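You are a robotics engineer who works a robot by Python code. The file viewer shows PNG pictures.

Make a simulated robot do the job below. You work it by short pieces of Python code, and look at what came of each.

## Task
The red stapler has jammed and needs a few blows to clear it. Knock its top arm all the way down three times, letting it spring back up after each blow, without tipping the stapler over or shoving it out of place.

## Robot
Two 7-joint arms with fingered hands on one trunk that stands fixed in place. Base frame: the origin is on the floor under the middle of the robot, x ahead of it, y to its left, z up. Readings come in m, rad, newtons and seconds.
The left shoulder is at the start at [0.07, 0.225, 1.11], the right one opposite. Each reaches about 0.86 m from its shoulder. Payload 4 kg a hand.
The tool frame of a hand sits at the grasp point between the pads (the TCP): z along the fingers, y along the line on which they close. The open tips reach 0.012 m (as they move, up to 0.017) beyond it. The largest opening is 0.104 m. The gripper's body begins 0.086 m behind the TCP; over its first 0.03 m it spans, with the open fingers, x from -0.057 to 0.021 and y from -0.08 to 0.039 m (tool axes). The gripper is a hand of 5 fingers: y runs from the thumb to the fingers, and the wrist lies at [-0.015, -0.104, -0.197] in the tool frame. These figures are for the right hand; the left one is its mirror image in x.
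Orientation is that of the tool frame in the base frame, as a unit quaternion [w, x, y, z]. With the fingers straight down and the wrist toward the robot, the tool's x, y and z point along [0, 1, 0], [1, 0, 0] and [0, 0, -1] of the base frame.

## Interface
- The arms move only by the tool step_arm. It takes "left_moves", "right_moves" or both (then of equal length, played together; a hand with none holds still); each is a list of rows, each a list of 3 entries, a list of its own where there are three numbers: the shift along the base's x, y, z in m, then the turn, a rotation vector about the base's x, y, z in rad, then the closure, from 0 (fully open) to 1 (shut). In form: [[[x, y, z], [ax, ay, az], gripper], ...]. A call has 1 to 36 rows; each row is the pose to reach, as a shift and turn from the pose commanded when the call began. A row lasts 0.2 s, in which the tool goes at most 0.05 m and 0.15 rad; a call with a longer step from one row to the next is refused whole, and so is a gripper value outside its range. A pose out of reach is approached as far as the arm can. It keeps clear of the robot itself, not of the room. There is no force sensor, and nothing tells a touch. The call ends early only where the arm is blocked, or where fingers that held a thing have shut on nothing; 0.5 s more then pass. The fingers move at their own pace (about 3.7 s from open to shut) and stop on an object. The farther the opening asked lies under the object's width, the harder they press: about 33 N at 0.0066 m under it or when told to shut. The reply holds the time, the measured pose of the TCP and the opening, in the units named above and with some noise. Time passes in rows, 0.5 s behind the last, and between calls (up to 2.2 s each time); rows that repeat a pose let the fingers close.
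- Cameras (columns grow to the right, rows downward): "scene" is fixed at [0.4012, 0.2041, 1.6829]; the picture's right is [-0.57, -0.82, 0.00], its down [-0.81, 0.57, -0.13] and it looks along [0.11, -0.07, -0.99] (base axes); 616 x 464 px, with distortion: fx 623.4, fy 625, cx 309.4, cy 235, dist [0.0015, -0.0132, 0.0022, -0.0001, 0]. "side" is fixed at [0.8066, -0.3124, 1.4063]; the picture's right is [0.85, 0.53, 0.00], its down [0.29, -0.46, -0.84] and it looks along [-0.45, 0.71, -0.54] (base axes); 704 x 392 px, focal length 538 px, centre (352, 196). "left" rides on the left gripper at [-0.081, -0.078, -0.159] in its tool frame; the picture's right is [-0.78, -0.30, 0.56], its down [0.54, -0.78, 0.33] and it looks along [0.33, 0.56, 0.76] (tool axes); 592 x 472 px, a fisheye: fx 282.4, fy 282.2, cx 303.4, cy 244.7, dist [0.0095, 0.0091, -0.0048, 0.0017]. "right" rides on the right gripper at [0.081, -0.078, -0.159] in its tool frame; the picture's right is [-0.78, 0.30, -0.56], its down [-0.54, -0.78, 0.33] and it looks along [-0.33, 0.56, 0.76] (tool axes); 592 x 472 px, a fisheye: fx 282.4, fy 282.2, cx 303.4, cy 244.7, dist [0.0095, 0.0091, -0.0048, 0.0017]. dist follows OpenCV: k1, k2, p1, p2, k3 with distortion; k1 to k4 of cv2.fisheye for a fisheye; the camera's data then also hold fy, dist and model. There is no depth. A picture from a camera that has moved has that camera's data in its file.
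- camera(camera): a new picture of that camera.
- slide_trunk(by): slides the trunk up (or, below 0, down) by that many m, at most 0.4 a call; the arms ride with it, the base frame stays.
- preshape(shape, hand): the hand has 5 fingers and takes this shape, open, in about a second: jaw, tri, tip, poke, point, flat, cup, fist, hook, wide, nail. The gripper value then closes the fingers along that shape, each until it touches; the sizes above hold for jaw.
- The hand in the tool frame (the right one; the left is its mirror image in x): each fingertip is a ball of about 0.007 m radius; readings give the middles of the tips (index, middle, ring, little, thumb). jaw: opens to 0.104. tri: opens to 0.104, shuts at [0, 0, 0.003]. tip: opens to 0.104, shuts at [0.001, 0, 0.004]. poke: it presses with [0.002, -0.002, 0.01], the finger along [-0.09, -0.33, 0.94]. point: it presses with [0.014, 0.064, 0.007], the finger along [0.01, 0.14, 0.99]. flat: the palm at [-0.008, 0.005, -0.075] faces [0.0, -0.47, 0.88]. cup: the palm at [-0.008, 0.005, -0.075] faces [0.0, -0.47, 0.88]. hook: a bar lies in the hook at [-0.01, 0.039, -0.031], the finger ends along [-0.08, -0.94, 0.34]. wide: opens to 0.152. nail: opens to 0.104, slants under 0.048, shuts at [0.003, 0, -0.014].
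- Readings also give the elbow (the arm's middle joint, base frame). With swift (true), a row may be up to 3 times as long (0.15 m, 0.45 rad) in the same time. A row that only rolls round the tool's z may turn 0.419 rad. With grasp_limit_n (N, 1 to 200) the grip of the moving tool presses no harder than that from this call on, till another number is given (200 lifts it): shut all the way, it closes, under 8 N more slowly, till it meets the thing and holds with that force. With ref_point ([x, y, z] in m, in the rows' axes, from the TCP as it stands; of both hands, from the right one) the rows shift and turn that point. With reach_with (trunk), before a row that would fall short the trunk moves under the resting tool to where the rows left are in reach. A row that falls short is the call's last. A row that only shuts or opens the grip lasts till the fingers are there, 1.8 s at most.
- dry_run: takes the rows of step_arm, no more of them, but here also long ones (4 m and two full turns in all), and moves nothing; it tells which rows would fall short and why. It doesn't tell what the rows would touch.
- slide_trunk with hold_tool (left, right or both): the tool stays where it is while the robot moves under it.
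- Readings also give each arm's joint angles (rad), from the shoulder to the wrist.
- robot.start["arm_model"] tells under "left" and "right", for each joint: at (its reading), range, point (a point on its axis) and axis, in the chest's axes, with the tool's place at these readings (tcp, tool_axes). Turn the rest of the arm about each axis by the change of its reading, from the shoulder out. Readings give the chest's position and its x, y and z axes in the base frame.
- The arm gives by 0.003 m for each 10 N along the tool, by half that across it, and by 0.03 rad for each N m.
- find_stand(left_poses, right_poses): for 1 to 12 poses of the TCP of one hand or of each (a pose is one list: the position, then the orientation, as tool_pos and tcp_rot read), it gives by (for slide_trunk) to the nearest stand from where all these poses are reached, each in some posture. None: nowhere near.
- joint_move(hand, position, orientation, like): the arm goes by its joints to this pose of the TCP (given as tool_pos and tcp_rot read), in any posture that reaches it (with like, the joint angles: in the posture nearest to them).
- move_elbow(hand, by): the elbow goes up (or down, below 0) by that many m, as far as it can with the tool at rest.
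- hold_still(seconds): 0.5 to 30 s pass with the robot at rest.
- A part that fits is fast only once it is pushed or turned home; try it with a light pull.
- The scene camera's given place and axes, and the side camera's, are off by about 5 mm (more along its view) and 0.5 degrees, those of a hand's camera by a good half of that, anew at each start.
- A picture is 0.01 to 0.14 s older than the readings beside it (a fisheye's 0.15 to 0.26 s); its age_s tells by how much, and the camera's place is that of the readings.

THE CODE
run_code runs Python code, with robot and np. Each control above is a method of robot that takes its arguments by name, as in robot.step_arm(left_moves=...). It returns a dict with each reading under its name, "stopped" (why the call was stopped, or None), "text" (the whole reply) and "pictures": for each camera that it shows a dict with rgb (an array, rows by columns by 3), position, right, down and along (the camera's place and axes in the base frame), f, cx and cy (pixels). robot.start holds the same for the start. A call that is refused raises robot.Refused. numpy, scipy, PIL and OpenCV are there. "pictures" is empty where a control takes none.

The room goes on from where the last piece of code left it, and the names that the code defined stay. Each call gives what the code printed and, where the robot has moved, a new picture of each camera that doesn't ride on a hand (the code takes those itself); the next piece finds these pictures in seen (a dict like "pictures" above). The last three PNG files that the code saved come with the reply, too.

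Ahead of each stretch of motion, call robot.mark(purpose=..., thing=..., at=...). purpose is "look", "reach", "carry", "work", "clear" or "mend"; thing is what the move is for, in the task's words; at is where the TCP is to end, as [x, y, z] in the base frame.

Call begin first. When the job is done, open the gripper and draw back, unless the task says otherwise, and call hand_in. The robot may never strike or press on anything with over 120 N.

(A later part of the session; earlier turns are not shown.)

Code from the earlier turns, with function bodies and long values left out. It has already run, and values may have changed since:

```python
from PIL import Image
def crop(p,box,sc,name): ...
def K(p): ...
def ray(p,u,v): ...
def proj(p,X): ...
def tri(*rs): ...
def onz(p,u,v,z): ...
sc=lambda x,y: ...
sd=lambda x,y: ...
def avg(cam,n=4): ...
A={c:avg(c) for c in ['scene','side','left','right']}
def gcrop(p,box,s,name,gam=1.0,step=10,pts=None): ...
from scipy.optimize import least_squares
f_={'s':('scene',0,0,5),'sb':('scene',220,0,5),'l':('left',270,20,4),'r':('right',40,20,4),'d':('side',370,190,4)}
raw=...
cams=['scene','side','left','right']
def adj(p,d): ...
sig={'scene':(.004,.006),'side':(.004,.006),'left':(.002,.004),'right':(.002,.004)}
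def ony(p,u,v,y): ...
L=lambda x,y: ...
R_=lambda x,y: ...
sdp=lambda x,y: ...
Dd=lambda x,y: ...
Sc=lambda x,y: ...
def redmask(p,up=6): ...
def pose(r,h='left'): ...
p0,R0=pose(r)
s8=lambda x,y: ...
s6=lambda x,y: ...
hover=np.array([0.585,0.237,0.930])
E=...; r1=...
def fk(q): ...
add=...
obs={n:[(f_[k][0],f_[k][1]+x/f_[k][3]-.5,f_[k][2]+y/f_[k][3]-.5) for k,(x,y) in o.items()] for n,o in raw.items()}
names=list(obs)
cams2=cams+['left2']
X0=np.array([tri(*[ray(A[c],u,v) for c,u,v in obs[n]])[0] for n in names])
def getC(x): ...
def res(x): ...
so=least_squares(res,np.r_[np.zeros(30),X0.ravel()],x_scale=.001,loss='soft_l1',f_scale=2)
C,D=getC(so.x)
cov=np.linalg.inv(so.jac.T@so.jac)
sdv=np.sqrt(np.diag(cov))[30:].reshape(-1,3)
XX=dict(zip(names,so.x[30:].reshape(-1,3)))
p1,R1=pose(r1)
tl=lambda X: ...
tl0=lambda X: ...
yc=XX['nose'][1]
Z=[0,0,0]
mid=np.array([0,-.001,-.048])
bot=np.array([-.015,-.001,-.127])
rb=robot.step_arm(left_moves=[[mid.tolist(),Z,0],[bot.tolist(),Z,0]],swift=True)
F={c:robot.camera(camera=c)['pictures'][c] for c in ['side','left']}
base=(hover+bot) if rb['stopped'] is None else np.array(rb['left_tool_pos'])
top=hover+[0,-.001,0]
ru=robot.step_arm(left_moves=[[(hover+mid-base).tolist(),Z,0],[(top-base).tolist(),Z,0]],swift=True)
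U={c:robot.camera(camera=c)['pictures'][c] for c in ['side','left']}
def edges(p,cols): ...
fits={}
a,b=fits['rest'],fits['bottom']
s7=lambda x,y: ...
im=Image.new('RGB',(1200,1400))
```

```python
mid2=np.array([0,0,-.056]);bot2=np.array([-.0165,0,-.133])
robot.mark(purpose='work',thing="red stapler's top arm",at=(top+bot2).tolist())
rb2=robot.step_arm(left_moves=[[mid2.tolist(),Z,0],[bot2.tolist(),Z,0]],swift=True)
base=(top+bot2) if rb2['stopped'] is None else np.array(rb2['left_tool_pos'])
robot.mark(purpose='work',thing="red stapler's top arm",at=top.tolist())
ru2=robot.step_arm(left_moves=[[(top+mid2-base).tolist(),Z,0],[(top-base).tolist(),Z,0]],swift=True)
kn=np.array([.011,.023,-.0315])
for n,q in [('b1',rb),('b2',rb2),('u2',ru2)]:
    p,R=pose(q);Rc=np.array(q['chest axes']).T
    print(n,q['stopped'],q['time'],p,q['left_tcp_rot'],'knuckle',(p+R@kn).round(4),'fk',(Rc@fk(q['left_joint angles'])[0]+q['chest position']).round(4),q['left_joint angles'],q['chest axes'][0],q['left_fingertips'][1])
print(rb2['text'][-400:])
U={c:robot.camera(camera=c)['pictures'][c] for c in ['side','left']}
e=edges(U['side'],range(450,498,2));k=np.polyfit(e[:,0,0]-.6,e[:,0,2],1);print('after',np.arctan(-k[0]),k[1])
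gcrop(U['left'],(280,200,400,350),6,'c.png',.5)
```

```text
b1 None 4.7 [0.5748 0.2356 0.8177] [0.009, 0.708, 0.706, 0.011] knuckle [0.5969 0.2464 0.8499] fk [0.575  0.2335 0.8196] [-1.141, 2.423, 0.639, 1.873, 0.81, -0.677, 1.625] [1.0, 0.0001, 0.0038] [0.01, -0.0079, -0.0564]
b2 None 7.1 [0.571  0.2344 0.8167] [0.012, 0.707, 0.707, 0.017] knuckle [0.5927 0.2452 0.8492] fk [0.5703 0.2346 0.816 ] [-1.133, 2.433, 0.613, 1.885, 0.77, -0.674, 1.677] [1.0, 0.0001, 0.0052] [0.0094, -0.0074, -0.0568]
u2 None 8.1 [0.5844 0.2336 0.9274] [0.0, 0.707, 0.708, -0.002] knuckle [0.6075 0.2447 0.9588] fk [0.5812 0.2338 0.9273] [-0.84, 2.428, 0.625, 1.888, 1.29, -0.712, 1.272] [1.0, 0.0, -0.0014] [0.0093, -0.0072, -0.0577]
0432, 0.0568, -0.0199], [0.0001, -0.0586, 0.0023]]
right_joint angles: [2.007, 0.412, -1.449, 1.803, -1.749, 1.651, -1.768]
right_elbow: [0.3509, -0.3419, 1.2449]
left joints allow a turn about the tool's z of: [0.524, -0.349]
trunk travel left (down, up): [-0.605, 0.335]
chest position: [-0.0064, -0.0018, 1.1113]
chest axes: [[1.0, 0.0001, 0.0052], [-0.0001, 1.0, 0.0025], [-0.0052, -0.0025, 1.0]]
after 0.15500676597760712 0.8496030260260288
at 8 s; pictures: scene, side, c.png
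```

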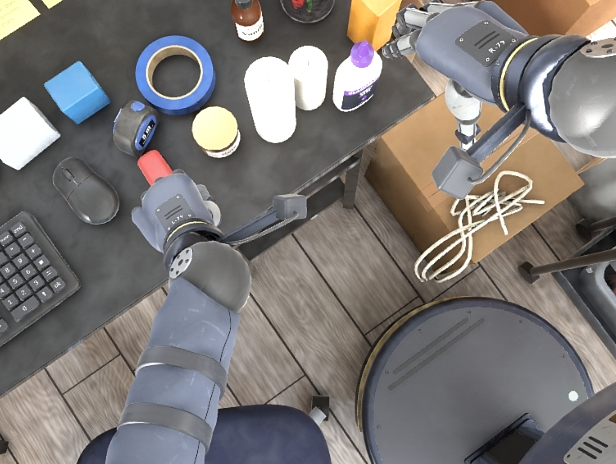

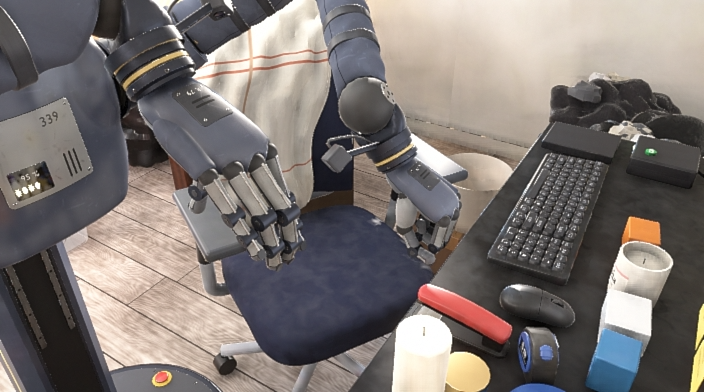

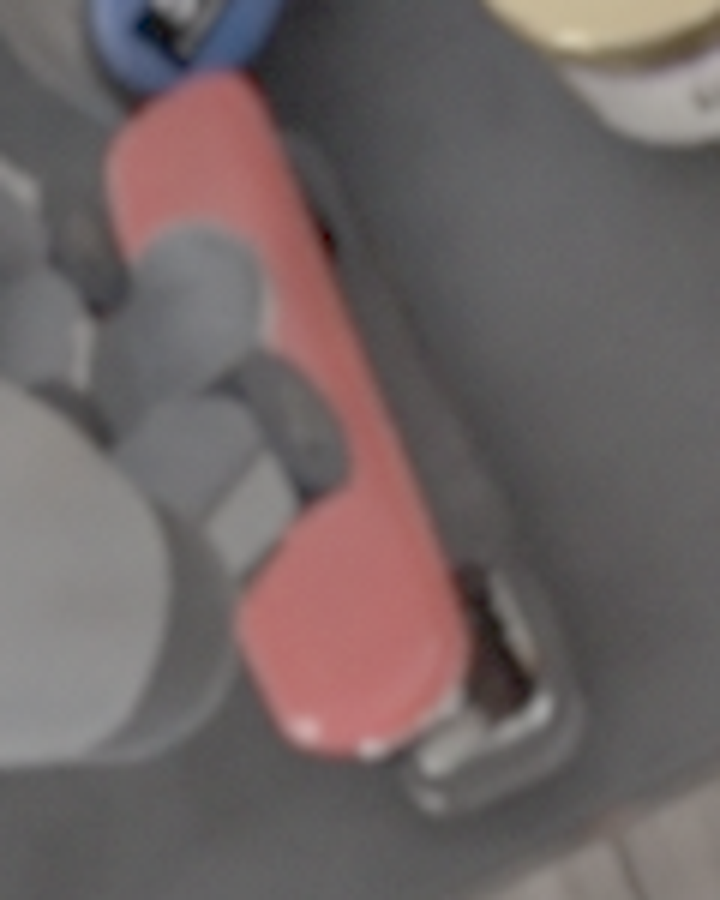

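```python
mid3=np.array([0.001,.001,-.052]);bot3=np.array([-.014,.001,-.130])
robot.mark(purpose='work',thing="red stapler's top arm",at=(top+bot3).tolist())
rb3=robot.step_arm(left_moves=[[mid3.tolist(),Z,0],[bot3.tolist(),Z,0]],swift=True)
base=(top+bot3) if rb3['stopped'] is None else np.array(rb3['left_tool_pos'])
p,R=pose(rb3);k3=p+R@kn
if k3[2]<.8515:
    way=[[.580,.237,.875],[.572,.243,.935],[.548,.258,.980],[.518,.277,1.010],[.495,.291,1.026],[.485,.297,1.032]]
    robot.mark(purpose='clear',thing='red stapler',at=way[-1])
else:
    way=[(top+mid3).tolist(),top.tolist()]
    robot.mark(purpose='work',thing="red stapler's top arm",at=way[-1])
ru3=robot.step_arm(left_moves=[[(np.array(w)-base).tolist(),Z,0] for w in way],swift=True)
print(rb3['stopped'],rb3['time'],p,rb3['left_tcp_rot'],'knuckle',k3.round(4))
print(ru3['stopped'],ru3['time'],ru3['left_tool_pos'])
U={c:robot.camera(camera=c)['pictures'][c] for c in ['side','scene']}
e=edges(U['side'],range(450,498,2));k=np.polyfit(e[:,0,0]-.6,e[:,0,2],1);print('after',np.arctan(-k[0]),k[1])
def st(p):
    a=p['rgb'].astype(int)[140:255,125:225];v,u=np.nonzero((a[...,0]-a[...,1]>50)&(a[...,0]>170))
    X=np.array([onz(C['scene'],x+125,y+140,.855)[:2] for x,y in zip(u,v)]);w,V=np.linalg.eigh(np.cov(X.T))
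    return len(u),X.mean(0).round(4),np.degrees(np.arctan(V[1,1]/V[0,1])).round(2)
print(st(A['scene']),st(U['scene']))
```

```text
None 9.0 [0.5743 0.2327 0.8167] [0.008, 0.707, 0.707, 0.012] knuckle [0.5964 0.2435 0.8489]
None 11.1 [0.4842, 0.2973, 1.0327]
after 0.15540120316348968 0.8496632079845914
(2475, array([0.6396, 0.2484]), np.float64(-0.1)) (2476, array([0.6395, 0.2484]), np.float64(-0.1))
at 11 s; pictures: scene, side
```

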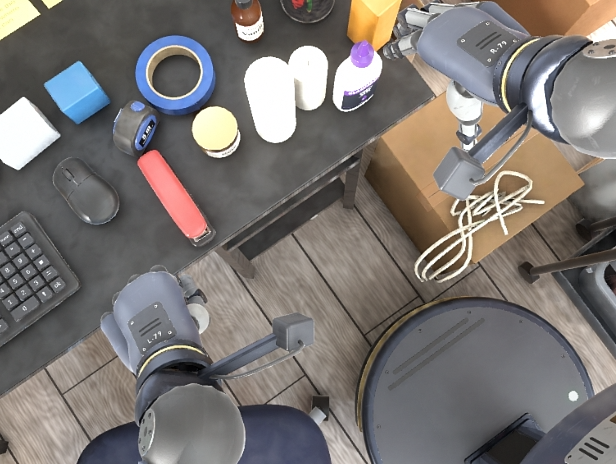

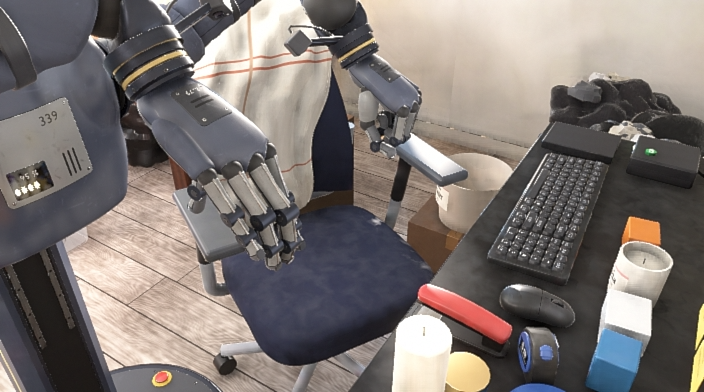

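```python
robot.mark(purpose='clear',thing='red stapler',at=way[-1])
rf=robot.preshape(shape='jaw',hand='left');print(rf['stopped'],rf['left_opening'],rf['left_tool_pos'])
print(st(robot.camera(camera='scene')['pictures']['scene']))
```

```text
None 0.0977 [0.4843, 0.2973, 1.0325]
(2475, array([0.6396, 0.2484]), np.float64(-0.09))
at 12 s; pictures: scene, side
```

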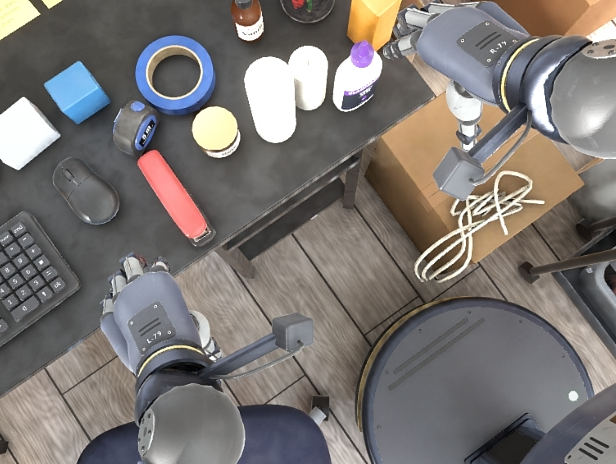

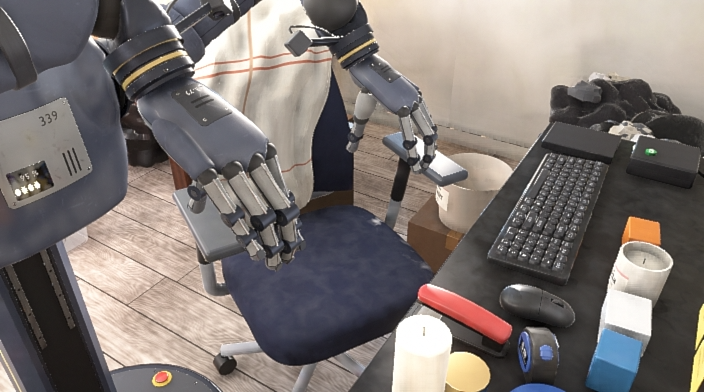

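Request:
hand_in()

```text
Handed in.
```

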